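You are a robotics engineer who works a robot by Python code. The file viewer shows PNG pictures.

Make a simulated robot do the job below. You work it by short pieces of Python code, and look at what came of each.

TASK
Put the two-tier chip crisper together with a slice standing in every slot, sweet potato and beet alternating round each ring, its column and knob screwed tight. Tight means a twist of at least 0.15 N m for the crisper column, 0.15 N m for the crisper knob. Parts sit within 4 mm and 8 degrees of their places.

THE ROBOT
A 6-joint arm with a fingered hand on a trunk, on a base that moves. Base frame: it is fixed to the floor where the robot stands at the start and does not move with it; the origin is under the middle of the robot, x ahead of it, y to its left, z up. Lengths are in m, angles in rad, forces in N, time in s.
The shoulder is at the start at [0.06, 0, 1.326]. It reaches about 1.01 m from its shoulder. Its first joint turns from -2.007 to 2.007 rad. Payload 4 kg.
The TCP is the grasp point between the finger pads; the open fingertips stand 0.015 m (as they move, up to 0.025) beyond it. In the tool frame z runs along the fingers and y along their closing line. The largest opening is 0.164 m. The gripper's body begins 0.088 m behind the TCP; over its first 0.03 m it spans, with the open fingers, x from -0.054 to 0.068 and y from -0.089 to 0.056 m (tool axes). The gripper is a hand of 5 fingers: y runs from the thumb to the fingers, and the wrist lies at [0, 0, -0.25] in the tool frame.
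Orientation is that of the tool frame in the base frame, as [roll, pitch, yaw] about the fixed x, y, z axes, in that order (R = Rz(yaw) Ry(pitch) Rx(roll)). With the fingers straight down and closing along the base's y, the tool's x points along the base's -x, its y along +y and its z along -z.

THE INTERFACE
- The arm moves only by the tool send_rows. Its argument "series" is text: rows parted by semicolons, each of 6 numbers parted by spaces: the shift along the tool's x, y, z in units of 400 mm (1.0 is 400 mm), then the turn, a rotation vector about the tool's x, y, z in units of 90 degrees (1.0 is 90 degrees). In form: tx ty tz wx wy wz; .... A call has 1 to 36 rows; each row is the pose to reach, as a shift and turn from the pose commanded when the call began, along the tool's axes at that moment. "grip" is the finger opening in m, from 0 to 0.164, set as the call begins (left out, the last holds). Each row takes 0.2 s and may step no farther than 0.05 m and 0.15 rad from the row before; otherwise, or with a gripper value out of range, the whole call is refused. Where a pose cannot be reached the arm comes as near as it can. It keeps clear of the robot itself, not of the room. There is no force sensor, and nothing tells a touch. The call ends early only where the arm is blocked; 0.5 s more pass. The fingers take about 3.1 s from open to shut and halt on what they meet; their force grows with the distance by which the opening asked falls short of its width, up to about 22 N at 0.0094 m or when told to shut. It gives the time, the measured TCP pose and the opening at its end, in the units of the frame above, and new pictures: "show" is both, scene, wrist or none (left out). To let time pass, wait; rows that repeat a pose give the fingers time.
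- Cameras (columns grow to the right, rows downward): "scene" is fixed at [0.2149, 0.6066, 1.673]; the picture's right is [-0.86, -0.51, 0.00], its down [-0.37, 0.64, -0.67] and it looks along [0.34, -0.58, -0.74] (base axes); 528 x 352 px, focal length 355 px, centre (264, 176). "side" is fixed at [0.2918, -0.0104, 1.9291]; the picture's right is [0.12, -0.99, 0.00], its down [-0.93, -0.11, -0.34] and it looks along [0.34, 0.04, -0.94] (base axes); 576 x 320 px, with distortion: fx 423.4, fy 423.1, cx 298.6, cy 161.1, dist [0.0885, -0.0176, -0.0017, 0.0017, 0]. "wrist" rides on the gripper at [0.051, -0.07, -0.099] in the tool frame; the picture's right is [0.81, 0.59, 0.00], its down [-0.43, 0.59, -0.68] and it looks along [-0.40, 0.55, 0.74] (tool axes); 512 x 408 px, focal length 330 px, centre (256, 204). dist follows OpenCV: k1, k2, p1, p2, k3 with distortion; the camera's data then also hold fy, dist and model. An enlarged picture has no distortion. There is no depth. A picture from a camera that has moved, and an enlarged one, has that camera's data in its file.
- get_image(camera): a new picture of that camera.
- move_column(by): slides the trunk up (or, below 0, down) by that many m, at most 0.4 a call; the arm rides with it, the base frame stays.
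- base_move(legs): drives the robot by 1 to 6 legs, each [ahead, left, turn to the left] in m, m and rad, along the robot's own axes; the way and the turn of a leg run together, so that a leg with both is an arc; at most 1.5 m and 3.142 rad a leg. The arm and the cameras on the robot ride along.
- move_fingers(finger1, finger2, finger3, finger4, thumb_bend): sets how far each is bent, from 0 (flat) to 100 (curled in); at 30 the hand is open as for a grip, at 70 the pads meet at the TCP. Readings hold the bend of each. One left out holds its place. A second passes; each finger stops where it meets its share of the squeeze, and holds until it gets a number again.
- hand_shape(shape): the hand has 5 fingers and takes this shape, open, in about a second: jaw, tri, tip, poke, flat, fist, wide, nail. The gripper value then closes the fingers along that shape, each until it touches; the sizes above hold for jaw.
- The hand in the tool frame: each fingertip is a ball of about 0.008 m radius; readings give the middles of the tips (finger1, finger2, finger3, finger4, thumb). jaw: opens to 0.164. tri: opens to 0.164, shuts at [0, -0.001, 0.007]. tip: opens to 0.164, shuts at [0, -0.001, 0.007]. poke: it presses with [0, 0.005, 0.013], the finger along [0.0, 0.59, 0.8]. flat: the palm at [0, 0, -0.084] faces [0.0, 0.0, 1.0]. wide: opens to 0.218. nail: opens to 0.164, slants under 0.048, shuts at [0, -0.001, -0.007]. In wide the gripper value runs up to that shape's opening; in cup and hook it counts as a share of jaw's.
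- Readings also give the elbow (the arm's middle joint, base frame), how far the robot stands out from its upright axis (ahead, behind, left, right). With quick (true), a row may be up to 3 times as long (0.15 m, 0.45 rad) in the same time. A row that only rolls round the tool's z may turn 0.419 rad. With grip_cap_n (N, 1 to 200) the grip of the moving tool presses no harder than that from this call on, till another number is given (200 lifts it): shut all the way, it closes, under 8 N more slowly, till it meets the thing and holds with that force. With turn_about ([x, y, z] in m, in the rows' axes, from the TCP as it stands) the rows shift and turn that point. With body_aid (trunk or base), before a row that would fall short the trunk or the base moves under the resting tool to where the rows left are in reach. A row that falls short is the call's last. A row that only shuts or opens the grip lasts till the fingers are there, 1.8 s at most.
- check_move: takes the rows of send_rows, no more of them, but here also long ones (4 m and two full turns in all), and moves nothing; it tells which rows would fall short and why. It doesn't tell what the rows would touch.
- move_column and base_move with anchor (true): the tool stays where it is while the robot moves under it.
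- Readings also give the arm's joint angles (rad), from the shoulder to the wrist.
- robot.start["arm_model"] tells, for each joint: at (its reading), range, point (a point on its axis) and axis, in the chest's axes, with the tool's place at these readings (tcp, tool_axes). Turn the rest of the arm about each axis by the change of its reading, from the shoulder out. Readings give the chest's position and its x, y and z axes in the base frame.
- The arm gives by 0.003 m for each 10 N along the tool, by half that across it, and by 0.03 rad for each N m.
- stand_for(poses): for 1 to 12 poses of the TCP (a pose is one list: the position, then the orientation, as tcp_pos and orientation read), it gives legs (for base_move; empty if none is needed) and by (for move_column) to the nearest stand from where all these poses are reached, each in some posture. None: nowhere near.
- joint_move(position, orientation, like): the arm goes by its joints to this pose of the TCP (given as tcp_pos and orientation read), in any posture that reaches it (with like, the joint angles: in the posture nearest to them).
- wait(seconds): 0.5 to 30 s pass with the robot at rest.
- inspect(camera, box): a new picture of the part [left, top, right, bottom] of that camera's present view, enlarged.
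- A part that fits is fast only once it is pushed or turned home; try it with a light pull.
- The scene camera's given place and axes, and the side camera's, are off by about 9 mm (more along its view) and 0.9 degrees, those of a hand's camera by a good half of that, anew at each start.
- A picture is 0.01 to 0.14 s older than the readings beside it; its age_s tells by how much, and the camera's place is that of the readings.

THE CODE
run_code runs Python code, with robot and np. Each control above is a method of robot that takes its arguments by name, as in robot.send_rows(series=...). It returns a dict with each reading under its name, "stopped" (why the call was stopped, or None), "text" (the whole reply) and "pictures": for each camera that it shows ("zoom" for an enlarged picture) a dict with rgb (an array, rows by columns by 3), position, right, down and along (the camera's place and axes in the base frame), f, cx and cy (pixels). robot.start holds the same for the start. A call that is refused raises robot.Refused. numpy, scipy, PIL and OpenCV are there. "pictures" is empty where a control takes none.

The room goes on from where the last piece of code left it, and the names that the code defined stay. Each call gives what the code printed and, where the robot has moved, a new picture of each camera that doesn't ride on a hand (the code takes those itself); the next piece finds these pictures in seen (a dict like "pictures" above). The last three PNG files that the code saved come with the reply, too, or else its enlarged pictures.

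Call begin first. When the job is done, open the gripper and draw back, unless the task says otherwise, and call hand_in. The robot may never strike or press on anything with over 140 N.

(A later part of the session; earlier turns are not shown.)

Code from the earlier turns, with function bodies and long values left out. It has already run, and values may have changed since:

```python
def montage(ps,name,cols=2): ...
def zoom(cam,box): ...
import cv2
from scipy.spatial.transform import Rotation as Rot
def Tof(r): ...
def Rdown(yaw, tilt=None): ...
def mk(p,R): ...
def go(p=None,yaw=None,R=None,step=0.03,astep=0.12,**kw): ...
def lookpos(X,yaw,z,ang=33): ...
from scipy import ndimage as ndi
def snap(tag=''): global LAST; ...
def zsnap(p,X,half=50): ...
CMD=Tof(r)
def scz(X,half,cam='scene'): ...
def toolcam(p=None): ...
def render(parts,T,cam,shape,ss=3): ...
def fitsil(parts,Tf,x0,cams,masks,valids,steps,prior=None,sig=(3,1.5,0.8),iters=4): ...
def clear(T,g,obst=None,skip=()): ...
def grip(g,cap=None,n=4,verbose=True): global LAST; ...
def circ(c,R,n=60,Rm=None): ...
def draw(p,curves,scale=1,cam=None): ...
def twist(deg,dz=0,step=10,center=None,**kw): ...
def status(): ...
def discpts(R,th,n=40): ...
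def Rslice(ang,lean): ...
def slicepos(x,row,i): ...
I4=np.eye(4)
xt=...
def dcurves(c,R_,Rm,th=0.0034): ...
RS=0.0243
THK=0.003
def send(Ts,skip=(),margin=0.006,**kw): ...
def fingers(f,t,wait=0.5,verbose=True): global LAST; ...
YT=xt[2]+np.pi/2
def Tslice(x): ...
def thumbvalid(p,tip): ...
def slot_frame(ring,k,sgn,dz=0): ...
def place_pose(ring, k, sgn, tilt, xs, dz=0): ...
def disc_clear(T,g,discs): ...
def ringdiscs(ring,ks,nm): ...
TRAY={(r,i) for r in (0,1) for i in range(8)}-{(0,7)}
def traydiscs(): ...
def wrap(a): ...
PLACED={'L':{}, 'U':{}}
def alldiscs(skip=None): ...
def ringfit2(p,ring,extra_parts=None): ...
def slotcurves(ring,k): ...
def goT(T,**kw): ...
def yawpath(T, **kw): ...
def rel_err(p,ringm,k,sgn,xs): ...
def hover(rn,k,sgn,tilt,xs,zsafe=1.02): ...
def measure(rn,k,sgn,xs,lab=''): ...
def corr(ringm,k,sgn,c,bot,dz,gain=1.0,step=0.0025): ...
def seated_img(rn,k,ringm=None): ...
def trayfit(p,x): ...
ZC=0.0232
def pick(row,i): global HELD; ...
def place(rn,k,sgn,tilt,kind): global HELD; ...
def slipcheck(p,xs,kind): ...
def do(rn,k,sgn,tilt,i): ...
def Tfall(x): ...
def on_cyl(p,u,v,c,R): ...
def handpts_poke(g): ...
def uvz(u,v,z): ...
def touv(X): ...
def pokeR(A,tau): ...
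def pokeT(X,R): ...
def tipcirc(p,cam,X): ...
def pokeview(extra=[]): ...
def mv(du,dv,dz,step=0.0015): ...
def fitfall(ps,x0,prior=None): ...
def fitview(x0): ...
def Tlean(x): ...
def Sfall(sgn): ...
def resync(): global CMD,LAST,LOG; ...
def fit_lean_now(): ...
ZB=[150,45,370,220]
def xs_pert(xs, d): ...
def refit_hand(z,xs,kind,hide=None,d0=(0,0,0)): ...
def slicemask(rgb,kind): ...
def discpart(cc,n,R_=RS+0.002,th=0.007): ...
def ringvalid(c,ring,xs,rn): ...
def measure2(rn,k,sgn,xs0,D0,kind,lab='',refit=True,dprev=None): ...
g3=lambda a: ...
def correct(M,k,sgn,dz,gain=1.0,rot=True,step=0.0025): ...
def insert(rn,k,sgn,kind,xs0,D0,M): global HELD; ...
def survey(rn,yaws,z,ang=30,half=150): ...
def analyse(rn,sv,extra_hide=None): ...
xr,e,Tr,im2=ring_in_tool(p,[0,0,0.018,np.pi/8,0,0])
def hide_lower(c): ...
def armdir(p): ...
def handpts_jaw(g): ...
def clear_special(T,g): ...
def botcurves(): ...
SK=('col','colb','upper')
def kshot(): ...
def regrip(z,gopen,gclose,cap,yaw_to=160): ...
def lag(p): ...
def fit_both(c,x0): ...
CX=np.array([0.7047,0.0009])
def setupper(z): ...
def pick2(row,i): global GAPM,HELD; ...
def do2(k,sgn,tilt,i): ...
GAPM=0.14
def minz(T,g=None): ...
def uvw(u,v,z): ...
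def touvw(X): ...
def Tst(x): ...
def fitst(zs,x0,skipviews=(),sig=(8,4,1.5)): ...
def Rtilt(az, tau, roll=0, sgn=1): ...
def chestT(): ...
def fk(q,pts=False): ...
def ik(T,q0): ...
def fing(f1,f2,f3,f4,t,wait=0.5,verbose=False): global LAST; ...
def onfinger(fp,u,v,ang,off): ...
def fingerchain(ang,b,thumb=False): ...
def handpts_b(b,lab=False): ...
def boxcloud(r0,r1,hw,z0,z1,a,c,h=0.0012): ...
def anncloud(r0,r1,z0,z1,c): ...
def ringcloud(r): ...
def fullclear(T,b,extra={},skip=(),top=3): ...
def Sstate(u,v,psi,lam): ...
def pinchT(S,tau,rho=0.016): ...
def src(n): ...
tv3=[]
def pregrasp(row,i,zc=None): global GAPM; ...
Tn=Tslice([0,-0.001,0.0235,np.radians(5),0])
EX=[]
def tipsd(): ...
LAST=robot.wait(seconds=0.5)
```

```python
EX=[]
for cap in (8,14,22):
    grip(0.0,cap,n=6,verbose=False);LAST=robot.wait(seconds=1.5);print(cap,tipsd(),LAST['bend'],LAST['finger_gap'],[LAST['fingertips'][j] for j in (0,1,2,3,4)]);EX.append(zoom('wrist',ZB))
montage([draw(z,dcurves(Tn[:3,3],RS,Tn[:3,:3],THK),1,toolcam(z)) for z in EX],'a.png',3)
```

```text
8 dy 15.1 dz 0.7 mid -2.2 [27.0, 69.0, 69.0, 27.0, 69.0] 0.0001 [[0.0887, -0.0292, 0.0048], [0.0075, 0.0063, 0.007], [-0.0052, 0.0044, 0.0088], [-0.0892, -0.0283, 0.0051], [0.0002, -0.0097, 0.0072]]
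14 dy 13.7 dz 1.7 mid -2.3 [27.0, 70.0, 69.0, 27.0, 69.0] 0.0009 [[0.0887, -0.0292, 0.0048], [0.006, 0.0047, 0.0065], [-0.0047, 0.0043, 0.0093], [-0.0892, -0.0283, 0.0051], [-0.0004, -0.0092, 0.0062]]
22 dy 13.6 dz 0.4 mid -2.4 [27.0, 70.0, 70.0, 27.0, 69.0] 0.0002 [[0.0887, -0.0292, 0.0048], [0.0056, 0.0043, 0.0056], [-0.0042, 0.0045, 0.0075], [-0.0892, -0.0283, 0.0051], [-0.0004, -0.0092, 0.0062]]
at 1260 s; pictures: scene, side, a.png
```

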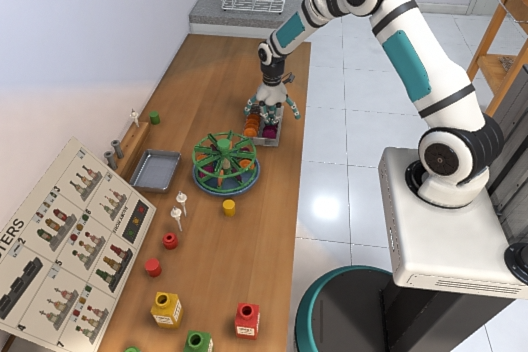

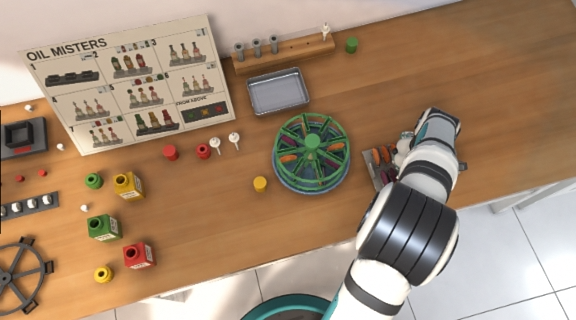

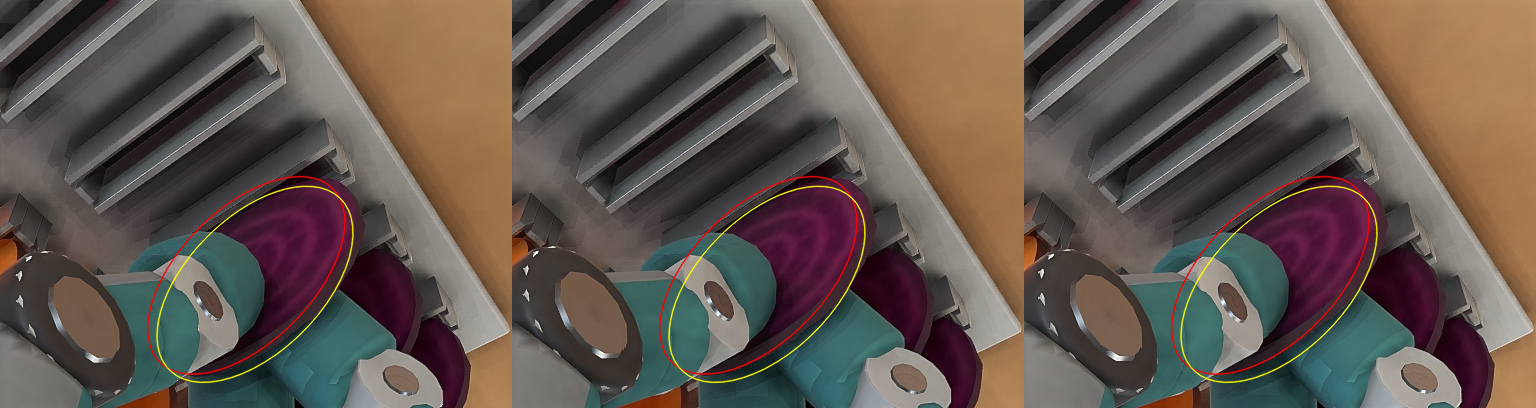

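```python
robot.move_fingers(finger1=0,finger4=0);LAST=robot.wait(seconds=2);print(tipsd(),LAST['bend'],LAST['fingertips']);EX=[zoom('wrist',ZB)]
go(CMD[:3,3]+[0,0,0.002],step=0.001,verbose=False);go(CMD[:3,3]+[0,0,-0.002],step=0.001,verbose=False)
LAST=robot.wait(seconds=2);print(tipsd(),LAST['bend'],LAST['fingertips']);EX.append(zoom('wrist',ZB))
print(LAST['text'])
montage([draw(z,dcurves(Tn[:3,3],RS,Tn[:3,:3],THK),1,toolcam(z)) for z in EX]+[scz(CMD[:3,3],40)],'a.png',3)
```

```text
dy 12.8 dz 3.1 mid -1.1 [0.0, 70.0, 69.0, 2.0, 69.0] [[0.1117, -0.0356, -0.0106], [0.0057, 0.0062, 0.0075], [-0.0048, 0.0044, 0.0097], [-0.1111, -0.0358, -0.0105], [-0.0004, -0.0075, 0.0055]]
dy 12.8 dz 3.1 mid -1.1 [0.0, 70.0, 68.0, 2.0, 69.0] [[0.1117, -0.0356, -0.0106], [0.0057, 0.0062, 0.0075], [-0.0048, 0.0044, 0.0097], [-0.1111, -0.0358, -0.0105], [-0.0004, -0.0075, 0.0055]]
time_s: 1266.9
tcp_pos: [0.6812, -0.2448, 0.9006]
orientation: [3.138, 0.0, -2.738]
finger_gap: 0.1013
shape: fingers
bend: [0.0, 70.0, 68.0, 2.0, 69.0]
fingertips: [[0.1117, -0.0356, -0.0106], [0.0057, 0.0062, 0.0075], [-0.0048, 0.0044, 0.0097], [-0.1111, -0.0358, -0.0105], [-0.0004, -0.0075, 0.0055]]
joint angles: [0.812, 0.812, 0.0, 1.581, 0.003, 0.752, -2.375]
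elbow: [0.4012, -0.1275, 1.4219]
trunk travel left (down, up): [-0.735, 0.255]
robot x, y, heading: [0.0842, -0.0472, 0.413]
stands out: [0.589, 0.334, 0.308, 0.522]
chest position: [0.0861, -0.044, 1.2066]
chest axes: [[0.9146, 0.4044, -0.0013], [-0.4044, 0.9146, 0.0008], [0.0015, -0.0002, 1.0]]
at 1267 s; pictures: scene, side, a.png
```

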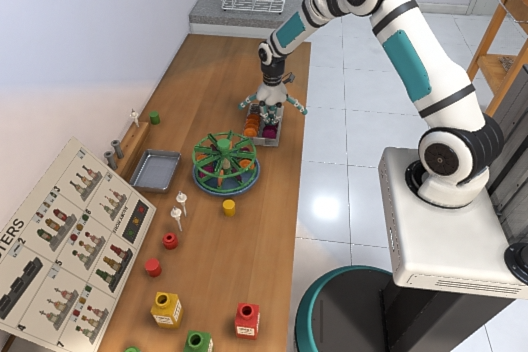

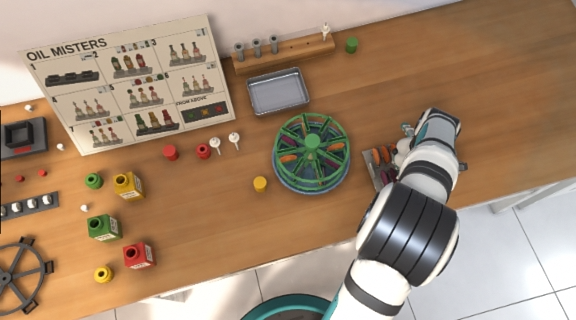

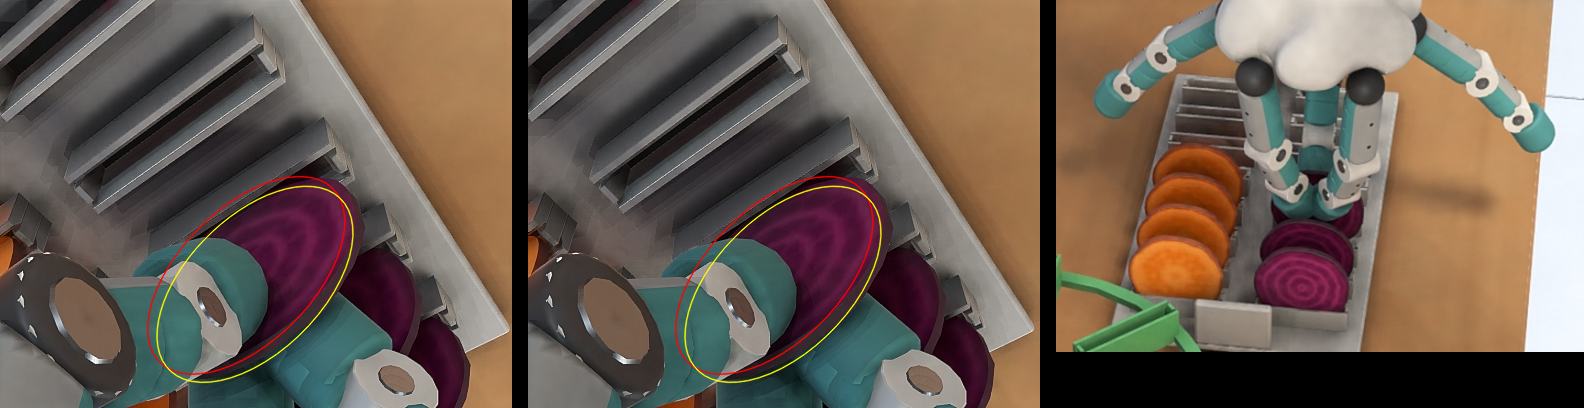

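```python
go(CMD[:3,3]+[0,0,-0.007],step=0.002,verbose=False)
fingers(67.5,65.5,1.0)
p=snap();d,e=trayfit(p,xt);SP=slicepos(xt,1,2);st=(np.linalg.inv(p['T'])@np.r_[SP+d,1])[:3];print('in tool',st*1e3)
go(CMD[:3,3]+CMD[:3,:3]@np.array([st[0],st[1]+0.0015,st[2]-0.0215]),step=0.002,verbose=False)
fingers(67.5,67.5,0.5,False)
grip(0.0,4,n=10,verbose=False);LAST=robot.wait(seconds=1);print(tipsd(),LAST['bend'],LAST['fingertips'])
def fithand(kind,x0,hide=None,zw=None,prior=(0.003,0.002,0.003,0.2,0.05)):
    zw=zw or zoom('wrist',ZB);cw=toolcam(zw);tips=np.array(LAST['fingertips'])
    m=cv2.morphologyEx(slicemask(zw['rgb'],kind),cv2.MORPH_CLOSE,np.ones((5,5)))
    return zw,m
EX=[zoom('wrist',ZB)]
go(CMD[:3,3]+[0,0,0.0155],step=0.002,verbose=False)
for w in (0.5,5):
    LAST=robot.wait(seconds=w);print(tipsd(),LAST['bend']);EX.append(zoom('wrist',ZB))
T0n=Tslice([0,-0.0015,0.0215,0,0])
montage([draw(z,dcurves(T0n[:3,3],RS,T0n[:3,:3],THK),1,toolcam(z)) for z in EX],'a.png',3)
```

```text
tips [[0.0078, 0.0113, 0.0071], [-0.009, 0.0121, 0.0079], [0.0006, -0.0178, 0.0057]] [0.0, 67.0, 67.0, 2.0, 64.0]
in tool [ 1.1679 -0.0768 23.6266]
dy 14.9 dz 0.8 mid -0.1 [14.0, 68.0, 68.0, 20.0, 70.0] [[0.1034, -0.033, -0.0023], [0.0062, 0.0069, 0.0092], [-0.0072, 0.0077, 0.007], [-0.0967, -0.0316, 0.0008], [-0.0004, -0.0076, 0.0073]]
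dy 16.0 dz 1.8 mid -1.9 [14.0, 68.0, 69.0, 20.0, 70.0]
dy 15.6 dz 1.9 mid -2.1 [14.0, 68.0, 69.0, 20.0, 70.0]
at 1284 s; pictures: scene, side, a.png
```

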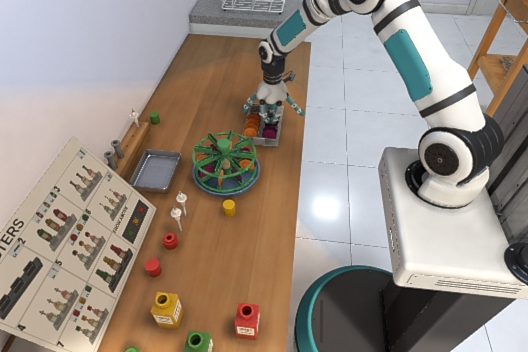

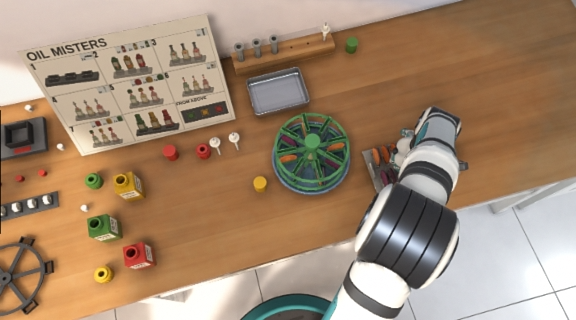

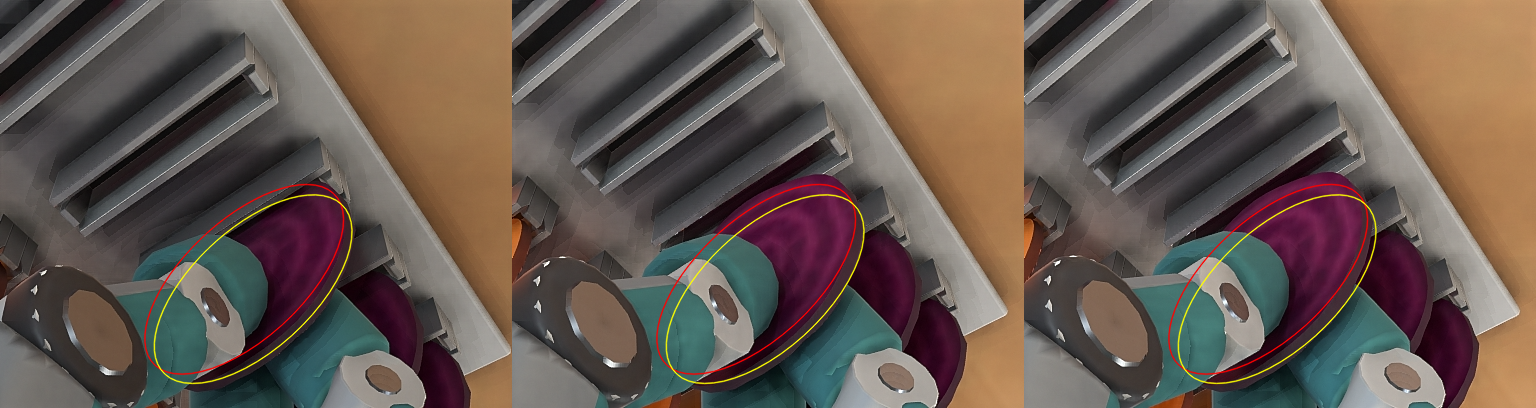

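```python
def fithand(kind,x0,zw=None,T=None,hide=None,prior=(0.002,0.0008,0.0015,0.3,0.03),verbose=True,sig=(5,2,1.2)):
    # wrist-only fit of the held slice; hides same-coloured slices behind it, and reports how well the slice fills the model (presence check)
    zw=zw or zoom('wrist',ZB);cw=toolcam(zw);tips=np.array(LAST['fingertips']);T=Tof(LAST) if T is None else T
    m=cv2.morphologyEx(slicemask(zw['rgb'],kind),cv2.MORPH_CLOSE,np.ones((5,5)));sh=m.shape
    Ti=np.linalg.inv(T);same=[]
    for nm,(c,n) in alldiscs().items():
        kd=int(nm[1]) if nm[0]=='t' else PLACED[nm[0]][int(nm[1:])]
        cc=(Ti@np.r_[c,1])[:3]
        if kd==kind and np.linalg.norm(cc)<0.22 and (cc-cw['position'])@cw['along']>0.05: same.append(discpart(cc,Ti[:3,:3]@n))
    hd=render(same,I4,cw,sh,1)>0.5 if same else np.zeros(sh,bool)
    if hide is not None: hd|=hide
    tv=thumbvalid(zw,tips[4]);T0=Tslice(x0)
    v=tv&(render([discpts(RS+0.006,0.018)],T0,cw,sh,1)>0.5)&~hd
    x0=np.array(x0,float)
    # parameters: x, y of the pinch, z, lean, yaw
    def tox(a): return np.array([a[0],a[1]-np.tan(a[3])*(a[2]-0.0072),a[2],a[3],a[4]])
    a0=x0.copy();a0[1]=x0[1]+np.tan(x0[3])*(x0[2]-0.0072)
    a,e=fitsil([discpts(RS,THK)],lambda a:Tslice(tox(a)),a0,[cw],[m],[v.astype(np.float32)],[3e-4,3e-4,3e-4,0.01,0.01],prior=list(np.array(prior)/6),sig=sig)
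    x=tox(a);Tt=Tslice(x);ins=ndi.binary_erosion(render([discpts(RS,THK)],Tt,cw,sh,1)>0.5,iterations=5)&tv
    cov=float(m[ins].mean());bot=Tt[:3,3]+Tt[:3,2]*RS
    if verbose: print('hand: x %.1f ypinch %.1f z %.1f lean %.1f yaw %.1f | bottom y %.1f | cover %.2f e %.0f |'%(a[0]*1e3,a[1]*1e3,a[2]*1e3,np.degrees(a[3]),np.degrees(a[4]),bot[1]*1e3,cov,e),tipsd())
    return x,cov,draw(zw,dcurves(Tt[:3,3],RS,Tt[:3,:3],THK),1,cw),(255*(0.7*m+0.3)*v).astype(np.uint8)[...,None].repeat(3,2)
print(list(alldiscs()))
TRAY.discard((1,2))
ims=[];mm=[]
for z in EX[1:]:
    x,cov,im,m_=fithand(1,[0,-0.003,0.0215,0.1,0],z);ims.append(im);mm.append(m_)
montage(ims+mm,'a.png',2)
```

```text
['t01', 't12', 't02', 't10', 't00', 't11', 't03', 'L6', 'L5', 'L7', 'L0', 'L1', 'L2', 'L4', 'L3']
hand: x 1.0 ypinch -1.3 z 20.2 lean 10.3 yaw -0.1 | bottom y -8.0 | cover 0.98 e 726 | dy 15.6 dz 1.9 mid -2.1
hand: x 0.7 ypinch -1.4 z 20.5 lean 9.9 yaw -0.4 | bottom y -7.9 | cover 0.97 e 633 | dy 15.6 dz 1.9 mid -2.1
at 1284 s; pictures: a.png
```

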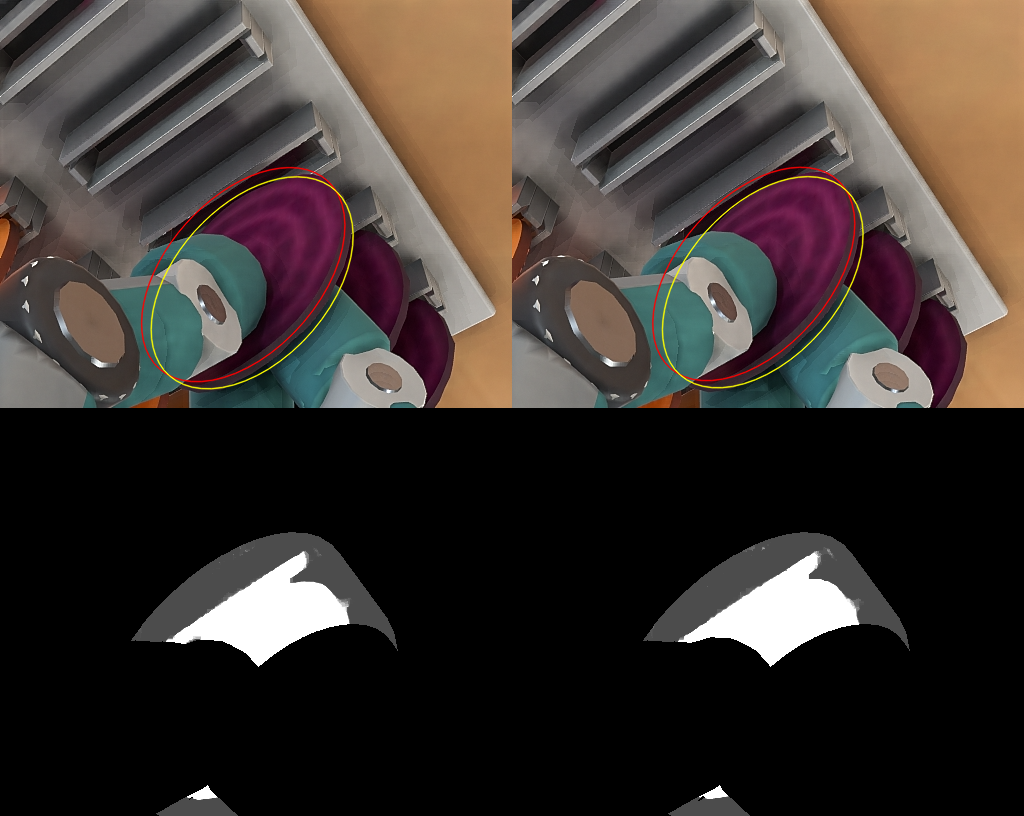

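```python
z=EX[2];print([z['rgb'][v,u] for u,v in [(250,192),(285,160),(230,200),(260,200),(290,185),(230,215),(345,230),(320,310),(215,205),(200,220)]])
def fithand(kind,x0,zw=None,T=None,hide=None,prior=(0.002,0.0008,0.0015,0.3,0.03),verbose=True,sig=(5,2,1.2),strict=False):
    zw=zw or zoom('wrist',ZB);cw=toolcam(zw);tips=np.array(LAST['fingertips']);T=Tof(LAST) if T is None else T
    m=slicemask(zw['rgb'],kind);sh=m.shape;T0=Tslice(x0)
    if strict:
        g=cv2.GaussianBlur(zw['rgb'].astype(np.float32),(0,0),1);low=discpts(RS+0.009,0.02);low=low[low[:,2]>0.002]
        reg=render([low],T0@mk([0,-0.008,0],np.eye(3)),cw,sh,1)>0.5
        m=np.where(reg,m*np.clip((g[...,0]-g[...,1]-strict)/8,0,1),m).astype(np.float32)
    m=cv2.morphologyEx(m,cv2.MORPH_CLOSE,np.ones((5,5)))
    Ti=np.linalg.inv(T);same=[]
    for nm,(c,n) in alldiscs().items():
        kd=int(nm[1]) if nm[0]=='t' else PLACED[nm[0]][int(nm[1:])]
        cc=(Ti@np.r_[c,1])[:3]
        if kd==kind and np.linalg.norm(cc)<0.22 and (cc-cw['position'])@cw['along']>0.05: same.append(discpart(cc,Ti[:3,:3]@n))
    hd=render(same,I4,cw,sh,1)>0.5 if same else np.zeros(sh,bool)
    if hide is not None: hd|=hide
    tv=thumbvalid(zw,tips[4])
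    v=tv&(render([discpts(RS+0.006,0.018)],T0,cw,sh,1)>0.5)&~hd
    x0=np.array(x0,float)
    def tox(a): return np.array([a[0],a[1]-np.tan(a[3])*(a[2]-0.0072),a[2],a[3],a[4]])
    a0=x0.copy();a0[1]=x0[1]+np.tan(x0[3])*(x0[2]-0.0072)
    a,e=fitsil([discpts(RS,THK)],lambda a:Tslice(tox(a)),a0,[cw],[m],[v.astype(np.float32)],[3e-4,3e-4,3e-4,0.01,0.01],prior=list(np.array(prior)/6),sig=sig)
    x=tox(a);Tt=Tslice(x);ins=ndi.binary_erosion(render([discpts(RS,THK)],Tt,cw,sh,1)>0.5,iterations=5)&tv
    cov=float(m[ins].mean());bot=Tt[:3,3]+Tt[:3,2]*RS
    if verbose: print('hand: x %.1f ypinch %.1f z %.1f lean %.1f yaw %.1f | bottom y %.1f | cover %.2f e %.0f |'%(a[0]*1e3,a[1]*1e3,a[2]*1e3,np.degrees(a[3]),np.degrees(a[4]),bot[1]*1e3,cov,e),tipsd())
    return x,cov,draw(zw,dcurves(Tt[:3,3],RS,Tt[:3,:3],THK),1,cw),(255*(0.7*m+0.3)*v).astype(np.uint8)[...,None].repeat(3,2)
ims=[];mm=[]
for z in EX[1:]:
    x,cov,im,m_=fithand(1,[0,-0.003,0.0215,0.1,0],z,strict=40);ims.append(im);mm.append(m_)
montage(ims+mm,'a.png',2)
```

```text
[array([87, 27, 60], dtype=uint8), array([33, 14, 20], dtype=uint8), array([45, 12, 30], dtype=uint8), array([87, 22, 59], dtype=uint8), array([114,  33,  80], dtype=uint8), array([80, 22, 56], dtype=uint8), array([69, 43, 51], dtype=uint8), array([29, 47, 50], dtype=uint8), array([25,  6, 14], dtype=uint8), array([24,  9, 15], dtype=uint8)]
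hand: x 0.8 ypinch -1.3 z 20.4 lean 3.6 yaw -1.5 | bottom y -3.7 | cover 1.00 e 131 | dy 15.6 dz 1.9 mid -2.1
hand: x 0.4 ypinch -1.3 z 20.6 lean 4.8 yaw -1.5 | bottom y -4.5 | cover 0.99 e 156 | dy 15.6 dz 1.9 mid -2.1
at 1284 s; pictures: a.png
```

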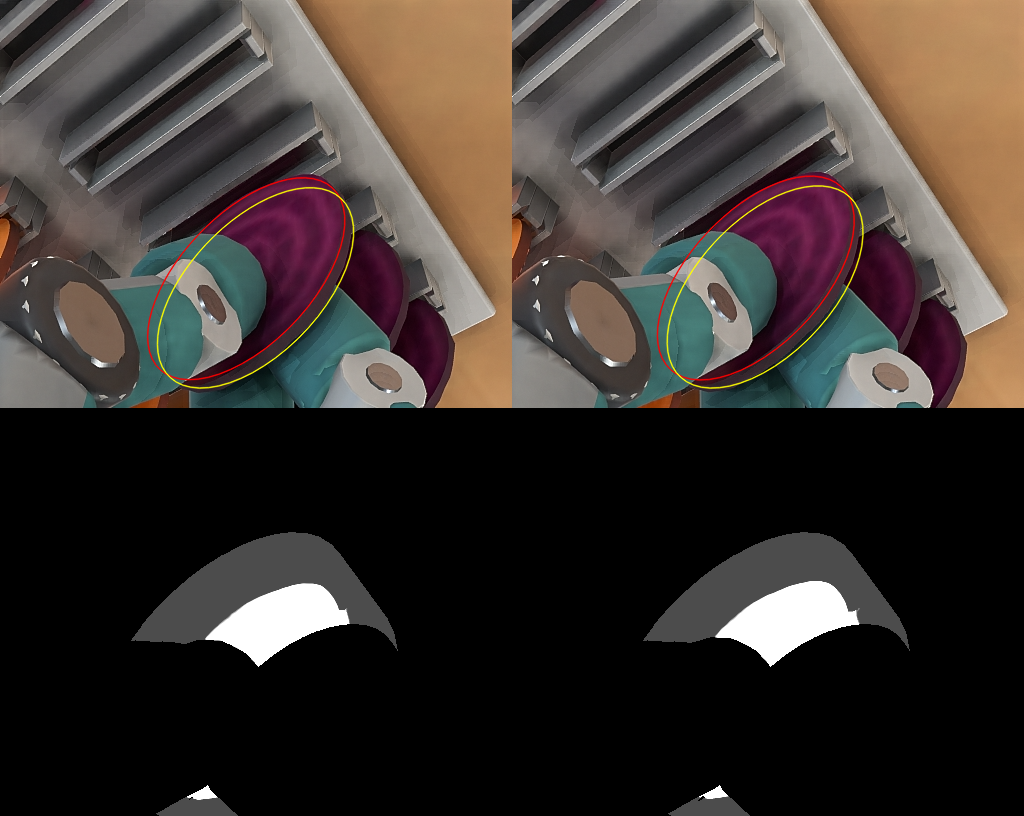

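```python
P0=CMD[:3,3].copy();xh=x;ims=[]
go(P0+[0,0,0.002],step=0.001,verbose=False)
for j in range(6):
    if j<3:
        send([mk(P0+[0,0,0.002+0.001*(n%2)],CMD[:3,:3]) for n in range(1,25)],verbose=False)
    else:
        twist(12,step=4,verbose=False);twist(-24,step=6,verbose=False);twist(12,step=4,verbose=False)
    LAST=robot.wait(seconds=0.5)
    xh,cov,im,m_=fithand(1,[0.0005,-0.0013-np.tan(xh[3])*0.0133,0.0205,xh[3],-0.02],strict=40);ims.append(im);print(LAST['time_s'])
    if xh[3]>0.2 or cov<0.9: break
montage(ims,'a.png',3)
```

```text
hand: x 0.5 ypinch -1.3 z 20.3 lean 5.1 yaw -2.4 | bottom y -4.6 | cover 0.99 e 128 | dy 15.6 dz 1.9 mid -2.1
1290.0
hand: x 0.4 ypinch -1.3 z 20.3 lean 4.9 yaw -2.4 | bottom y -4.5 | cover 0.99 e 130 | dy 15.6 dz 1.9 mid -2.1
1295.4
hand: x 0.5 ypinch -1.3 z 20.5 lean 5.1 yaw -2.6 | bottom y -4.6 | cover 0.98 e 171 | dy 15.6 dz 1.9 mid -2.1
1300.9
hand: x 0.6 ypinch -1.3 z 20.4 lean 5.0 yaw -2.5 | bottom y -4.6 | cover 0.98 e 148 | dy 15.6 dz 1.9 mid -2.1
1304.6
hand: x 0.5 ypinch -1.4 z 20.3 lean 4.8 yaw -2.6 | bottom y -4.5 | cover 0.98 e 166 | dy 15.6 dz 1.9 mid -2.1
1308.3
hand: x 0.6 ypinch -1.3 z 20.4 lean 5.0 yaw -2.4 | bottom y -4.6 | cover 0.98 e 162 | dy 15.6 dz 1.9 mid -2.1
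1311.8
at 1312 s; pictures: scene, side, a.png
```

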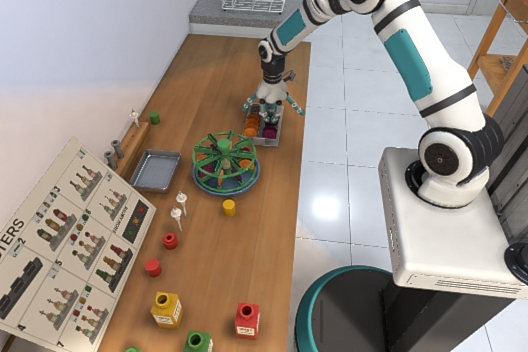

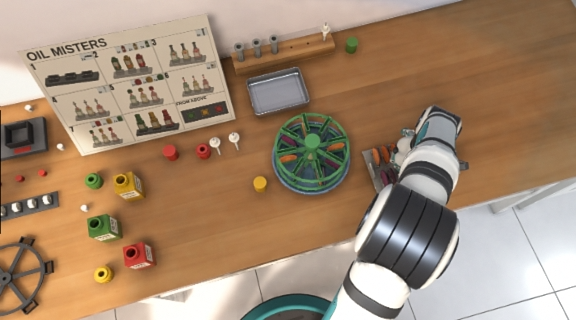

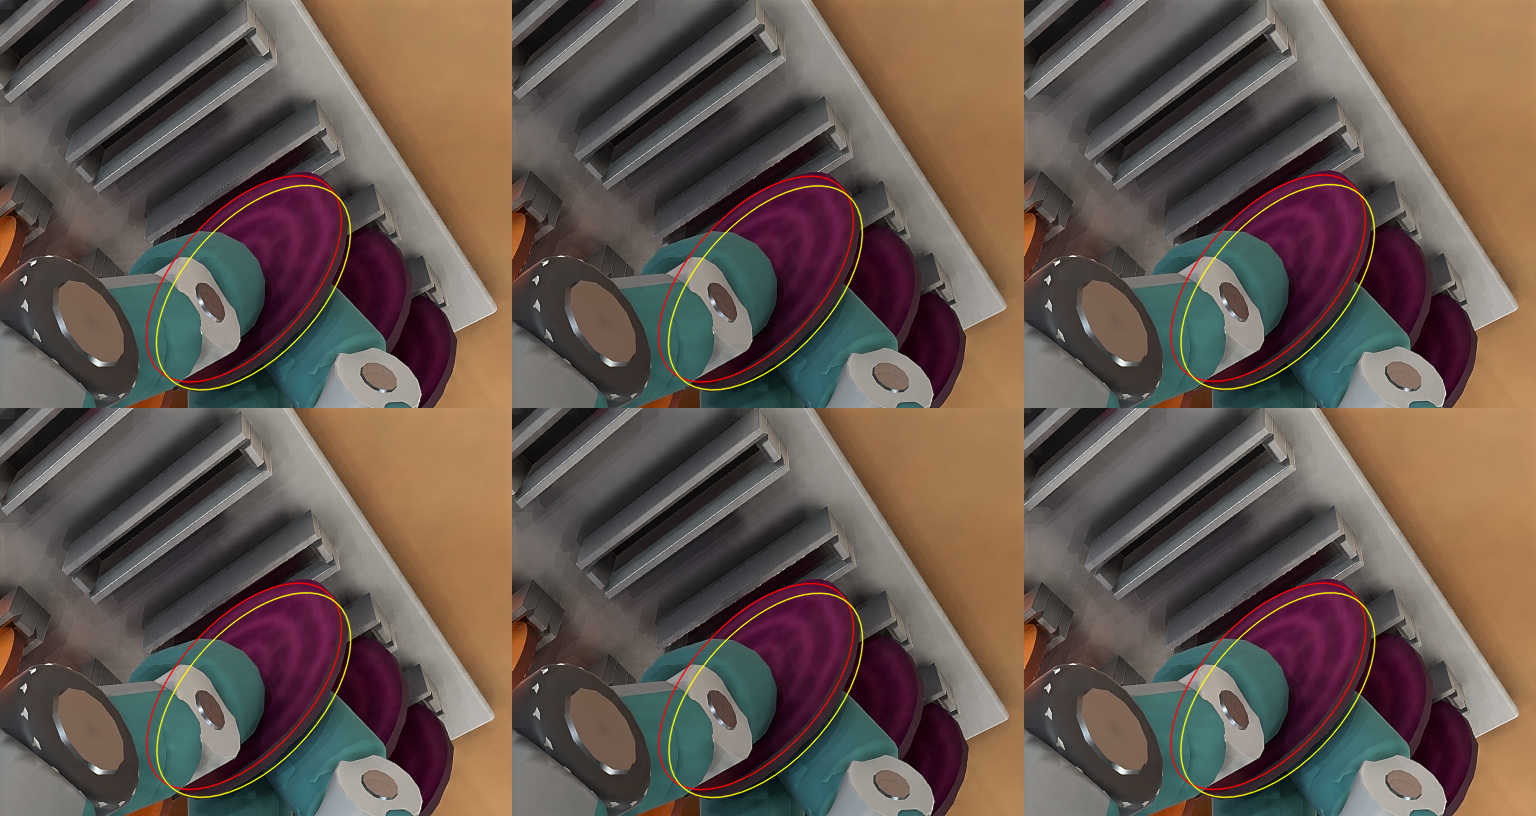

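```python
def tray_frame(row,i,dz=0,d=(0,0,0)): return mk(slicepos(xt,row,i)+np.array(d)+[0,0,dz],Rdown(YT))
def servoT(Tgoal,step=0.002,astep=0.02,gain=1.0,**kw):
    p=snap();E=Tgoal@np.linalg.inv(p['T']);dp=Tgoal[:3,3]-p['T'][:3,3];rv=Rot.from_matrix(E[:3,:3]).as_rotvec()
    T=mk(CMD[:3,3]+gain*dp,Rot.from_rotvec(gain*rv).as_matrix()@CMD[:3,:3]);goT(T,step=step,astep=astep,verbose=False,**kw);return dp,rv
xh2=xh.copy();xh2[1]-=0.0004;xh2[4]=-0.02
print(servoT(tray_frame(1,2,0.0165)@np.linalg.inv(Tslice(xh2))))
print(servoT(tray_frame(1,2,0.0160)@np.linalg.inv(Tslice(xh2)),gain=0.7))
p=snap();z=zoom('wrist',ZB);z['T']=p['T'];xh,cov,im,m_=fithand(1,xh,z,p['T'],strict=40)
Tw=p['T']@Tslice(xh);print('rel',(np.linalg.inv(tray_frame(1,2))@Tw@[0,0,RS,1])[:3]*1e3)
im2=draw(z,traycurves(1,2,0.8602)+traycurves(1,3,0.8602)+traycurves(1,3,0.8602,0.0051)+traycurves(1,4,0.8602,0.0051))
montage([im,im2],'a.png',2)
```

```text
(array([ 0.0015, -0.0006, -0.001 ]), array([ 0.0762,  0.0312, -0.0146]))
(array([-0.0005,  0.0006, -0.0016]), array([ 0.0003,  0.0083, -0.0053]))
hand: x 0.7 ypinch -1.4 z 20.4 lean 4.1 yaw -3.7 | bottom y -4.1 | cover 0.99 e 145 | dy 15.6 dz 1.9 mid -2.1
rel [-1.3632  0.5798  9.132 ]
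Traceback (most recent call last):
  File "code135", line 10, in <module>
    im2=draw(z,traycurves(1,2,0.8602)+traycurves(1,3,0.8602)+traycurves(1,3,0.8602,0.0051)+traycurves(1,4,0.8602,0.0051))
               ^^^^^^^^^^
NameError: name 'traycurves' is not defined
at 1315 s; pictures: scene, side, 2221_zoom.png
```

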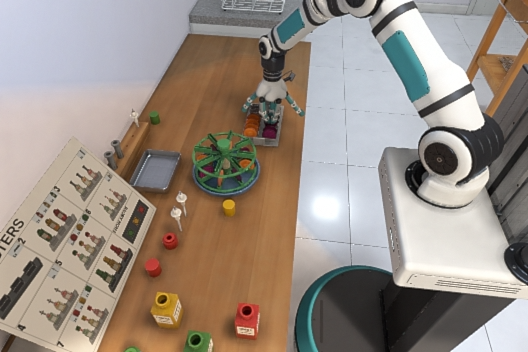

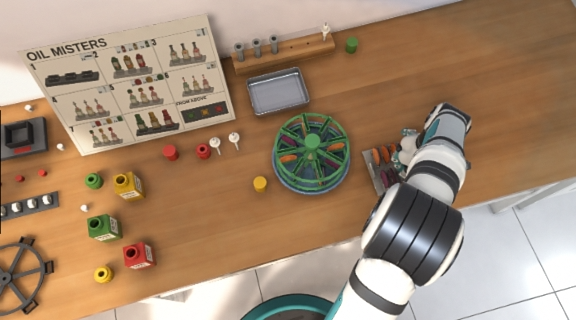

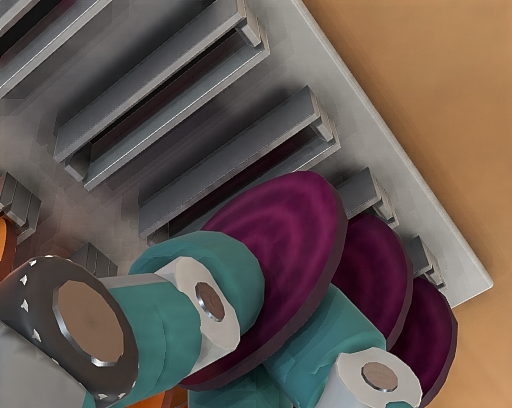

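```python
def traycurves(row,i,z=0.8602,hw=0.002,hl=0.026):
    c=slicepos(xt,row,i);R=Rslice(xt[2],0)
    return [np.array([[c[0],c[1],z]+R@[a*hl,b*hw,0] for a,b in ((1,1),(1,-1),(-1,-1),(-1,1),(1,1))])]
im2=draw(z,traycurves(1,2,0.8602)+traycurves(1,3,0.8602)+traycurves(1,3,0.8602,0.0051)+traycurves(1,4,0.8602,0.0051),1.5)
im3=draw(tv3[0],traycurves(1,3,0.8602)+traycurves(1,4,0.8602,0.0051)+traycurves(1,5,0.8602,0.0051),1.5)
montage([im2,im3],'a.png',2)
```

```text
at 1315 s; pictures: a.png
```

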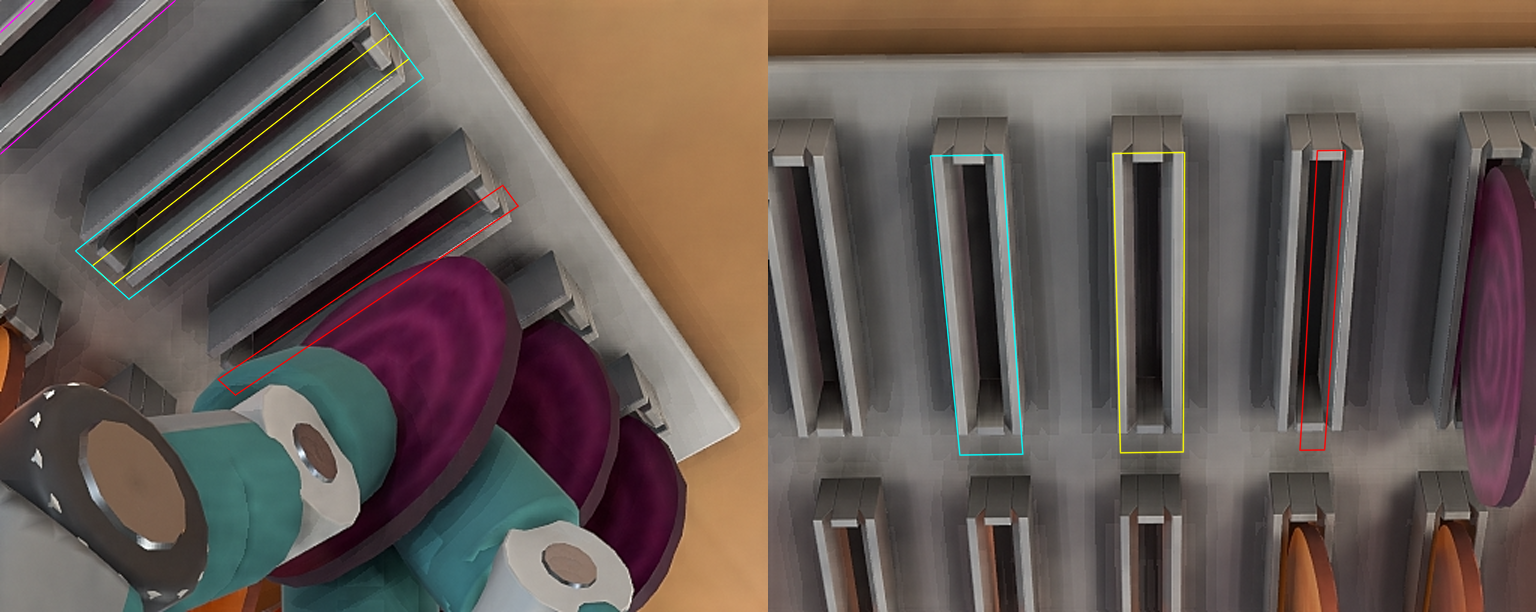

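```python
go(CMD[:3,3]+CMD[:3,:3]@np.array([0.001,0,0])+[0,0,-0.001],verbose=False)
ims=[]
for dz in (-0.007,-0.007):
    go(CMD[:3,3]+[0,0,dz],step=0.0015,verbose=False)
    p=snap();z=zoom('wrist',ZB);Tt=Tslice(xh);ims.append(draw(z,dcurves(Tt[:3,3],RS,Tt[:3,:3],THK),1,toolcam(z)))
    print('rel',(np.linalg.inv(tray_frame(1,2))@p['T']@Tslice(xh)@[0,0,RS,1])[:3]*1e3,tipsd())
montage(ims,'a.png',2)
```

```text
rel [ 1.1232  2.3353 16.9419] dy 15.6 dz 1.9 mid -2.1
rel [-0.0469  1.2887 23.9855] dy 15.6 dz 1.9 mid -2.1
at 1319 s; pictures: scene, side, a.png
```

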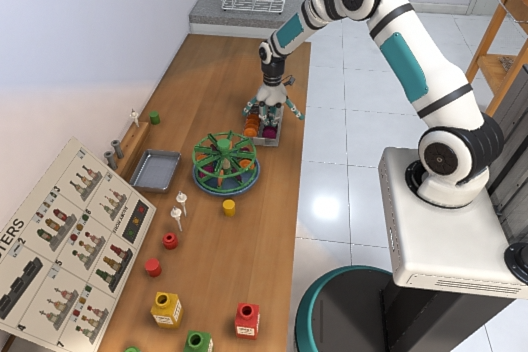

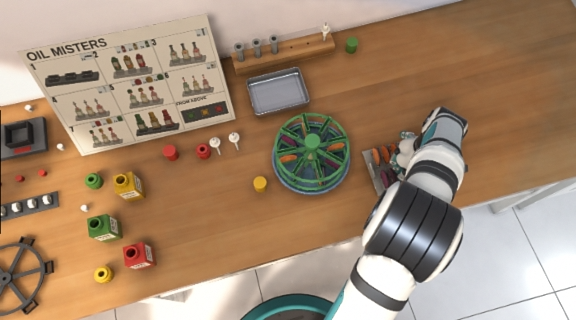

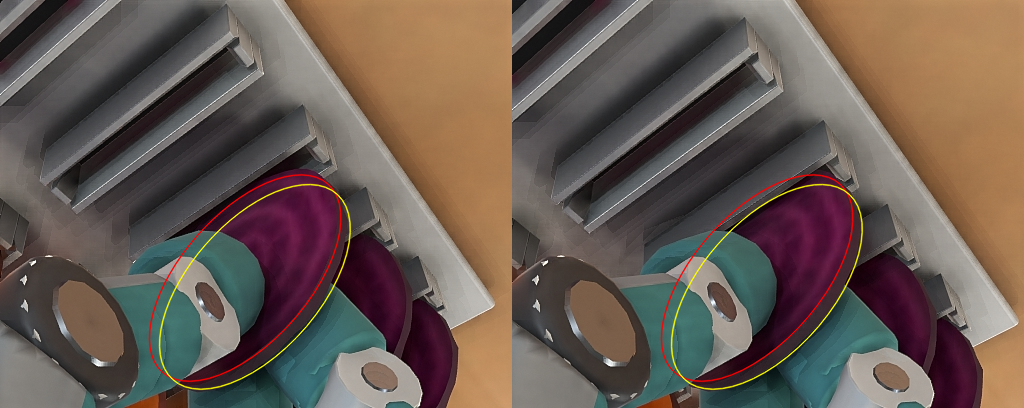

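```python
fingers(67.5,65.5,1.0);TRAY.add((1,2))
go(CMD[:3,3]+CMD[:3,:3]@np.array([0,0,-0.025]),step=0.005,verbose=False)
p=snap();d,e=trayfit(p,xt);print('tray',d*1e3,e);z=zoom('wrist',ZB);z['T']=p['T'];im0=draw(z,dcurves(slicepos(xt,1,2),RS,Rslice(xt[2],0),THK))
go([CMD[0,3],CMD[1,3],1.05],R=Rdown(YT),verbose=False)
robot.hand_shape(shape='jaw');grip(0.050,200,n=16);GAPM=0.050;handpts=handpts_jaw
print(LAST['shape'],LAST['bend'])
print('armdir',np.degrees(armdir(np.r_[CX,0])))
yawpath(mk([CX[0],CX[1],1.05],Rdown(np.radians(-150))),verbose=True)
go([CX[0],CX[1],0.995],step=0.01,skip=SK,verbose=False)
p=status();z=zoom('wrist',[180,70,340,198]);z['T']=p['T']
montage([im0,draw(z,[circ([*CX,0.968],0.019),circ([*CX,0.953],0.0193)])],'a.png',2)
```

```text
tips [[0.0094, 0.0129, 0.0084], [-0.0081, 0.012, 0.0068], [0.0001, -0.0185, 0.0075]] [20.0, 65.0, 66.0, 10.0, 65.0]
tray [ 0.5427  0.4154 -0.0285] 35.450679779052734
gap 0.0496 [[0.019, 0.026, 0.0066], [-0.0183, 0.0272, 0.0075], [0.0004, -0.0342, 0.0069]]
jaw [58.0, 58.0, 58.0, 58.0, 58.0]
armdir 2.4675980578406316
at [0.7037 0.0019 1.0501] yaw -150.0 res mm [-1.   1.   0.1] mrad [1.3 3.7 1.2] gap 0.0495 q [0.382, 0.513, 0.0, 1.651, 0.003, 0.979, 2.651]
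cmd z 0.9950 yaw -150 meas [0.7045 0.0019 0.9942] rot [2.4 3.3 2.6] 0.0495 q7 2.648
at 1343 s; pictures: scene, side, a.png
```

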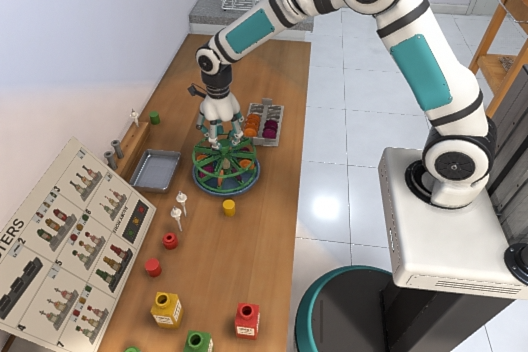

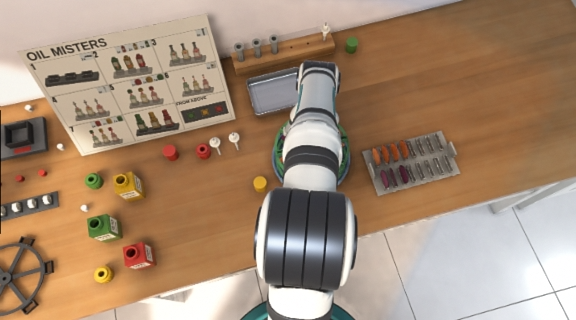

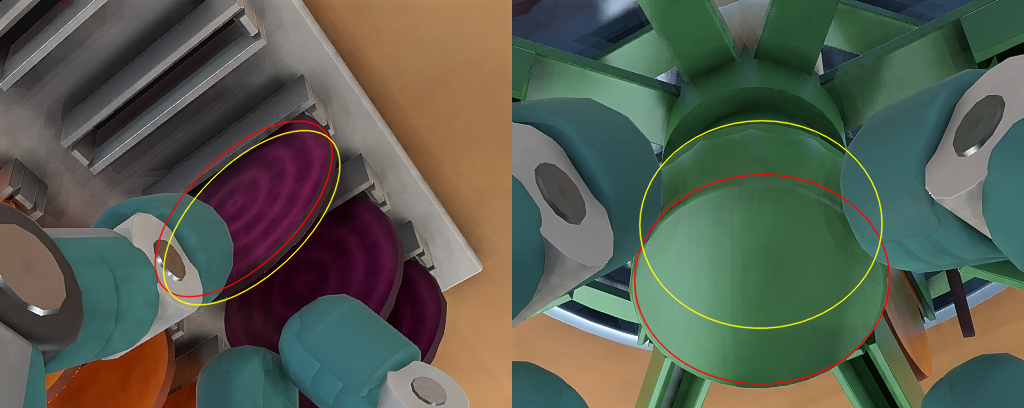

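```python
go([CX[0],CX[1]-0.0005,0.9655],step=0.005,skip=SK,verbose=False)
def ks(): return zoom('scene',[186,130,266,200]) 
k0=zoom('scene',[181,135,271,195])
grip(0.024,16,n=8);p=status();ims=[k0,zoom('scene',[181,135,271,195])]
for j in range(5):
    twist(3,0.00003,step=1.5,verbose=False,skip=SK);p=status()
ims.append(zoom('scene',[181,135,271,195]))
montage(ims,'a.png',3)
```

```text
gap 0.0327 [[0.0138, 0.0195, 0.0066], [-0.0142, 0.0183, 0.0065], [0.0002, -0.0251, 0.0069]]
cmd z 0.9655 yaw -150 meas [0.7047 0.0013 0.9642] rot [1.  0.9 2.6] 0.0327 q7 2.648
cmd z 0.9655 yaw -147 meas [0.7045 0.0008 0.9637] rot [-0.7  0.3 -4.2] 0.0329 q7 2.604
cmd z 0.9656 yaw -144 meas [0.7042 0.001  0.9636] rot [  0.5   0.1 -10.1] 0.0328 q7 2.557
cmd z 0.9656 yaw -141 meas [0.7043 0.0009 0.9634] rot [-3.1 -0.4 -7. ] 0.0326 q7 2.505
cmd z 0.9656 yaw -138 meas [0.7036 0.0017 0.9635] rot [ 1.2  3.4 -4.1] 0.0326 q7 2.445
cmd z 0.9656 yaw -135 meas [0.7034 0.0013 0.9648] rot [-1.9  1.8 -7.8] 0.0328 q7 2.402
at 1354 s; pictures: scene, side, a.png
```

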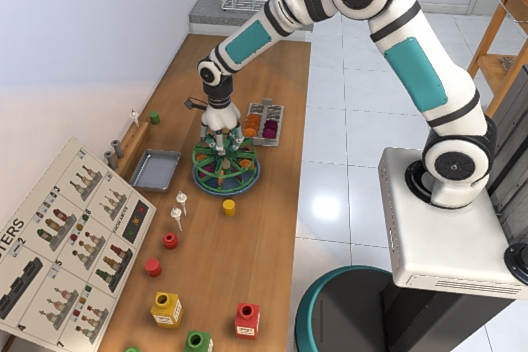

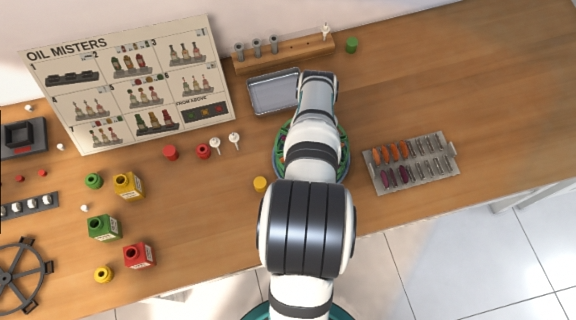

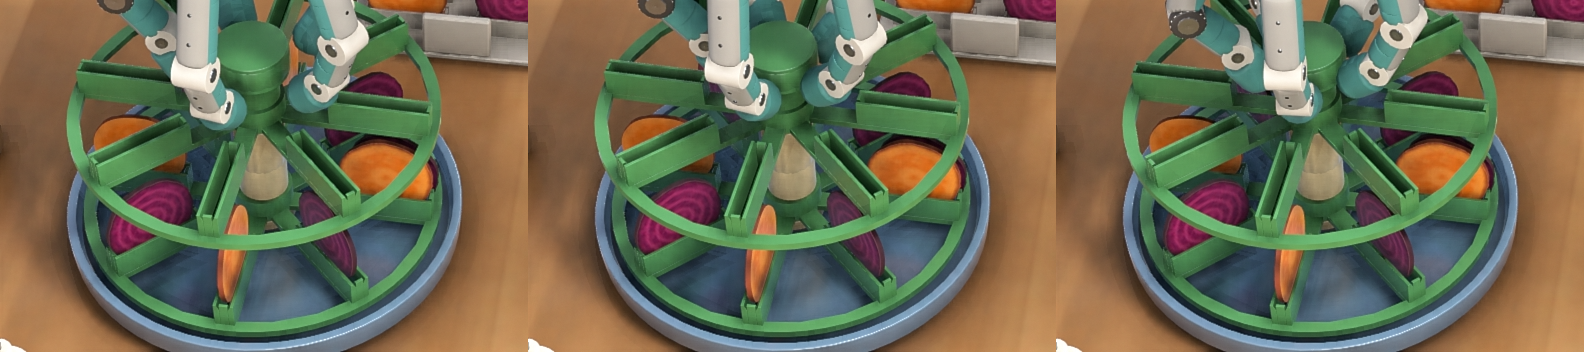

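```python
ims=[zoom('wrist',[190,85,322,190])]
for j in range(5):
    twist(8,0.00009,step=2,verbose=False,skip=SK);p=status()
ims.append(zoom('wrist',[190,85,322,190]))
ims.append(zoom('scene',[181,135,271,195]))
montage(ims,'a.png',3)
```

```text
cmd z 0.9657 yaw -127 meas [0.704  0.0011 0.964 ] rot [-0.6 -0.7 -1.2] 0.0329 q7 2.253
cmd z 0.9658 yaw -119 meas [0.7039 0.0006 0.9643] rot [-0.   2.2 -3.1] 0.0332 q7 2.115
cmd z 0.9659 yaw -111 meas [0.7036 0.0002 0.9643] rot [ 2.3 -1.4  2.8] 0.0328 q7 1.967
cmd z 0.9660 yaw -103 meas [0.704  0.0008 0.9638] rot [-1.2 -0.1 -3.6] 0.0328 q7 1.838
cmd z 0.9661 yaw -95 meas [0.7041 0.001  0.9644] rot [-0.3  0.6 -0.4] 0.0332 q7 1.695
at 1362 s; pictures: scene, side, a.png
```

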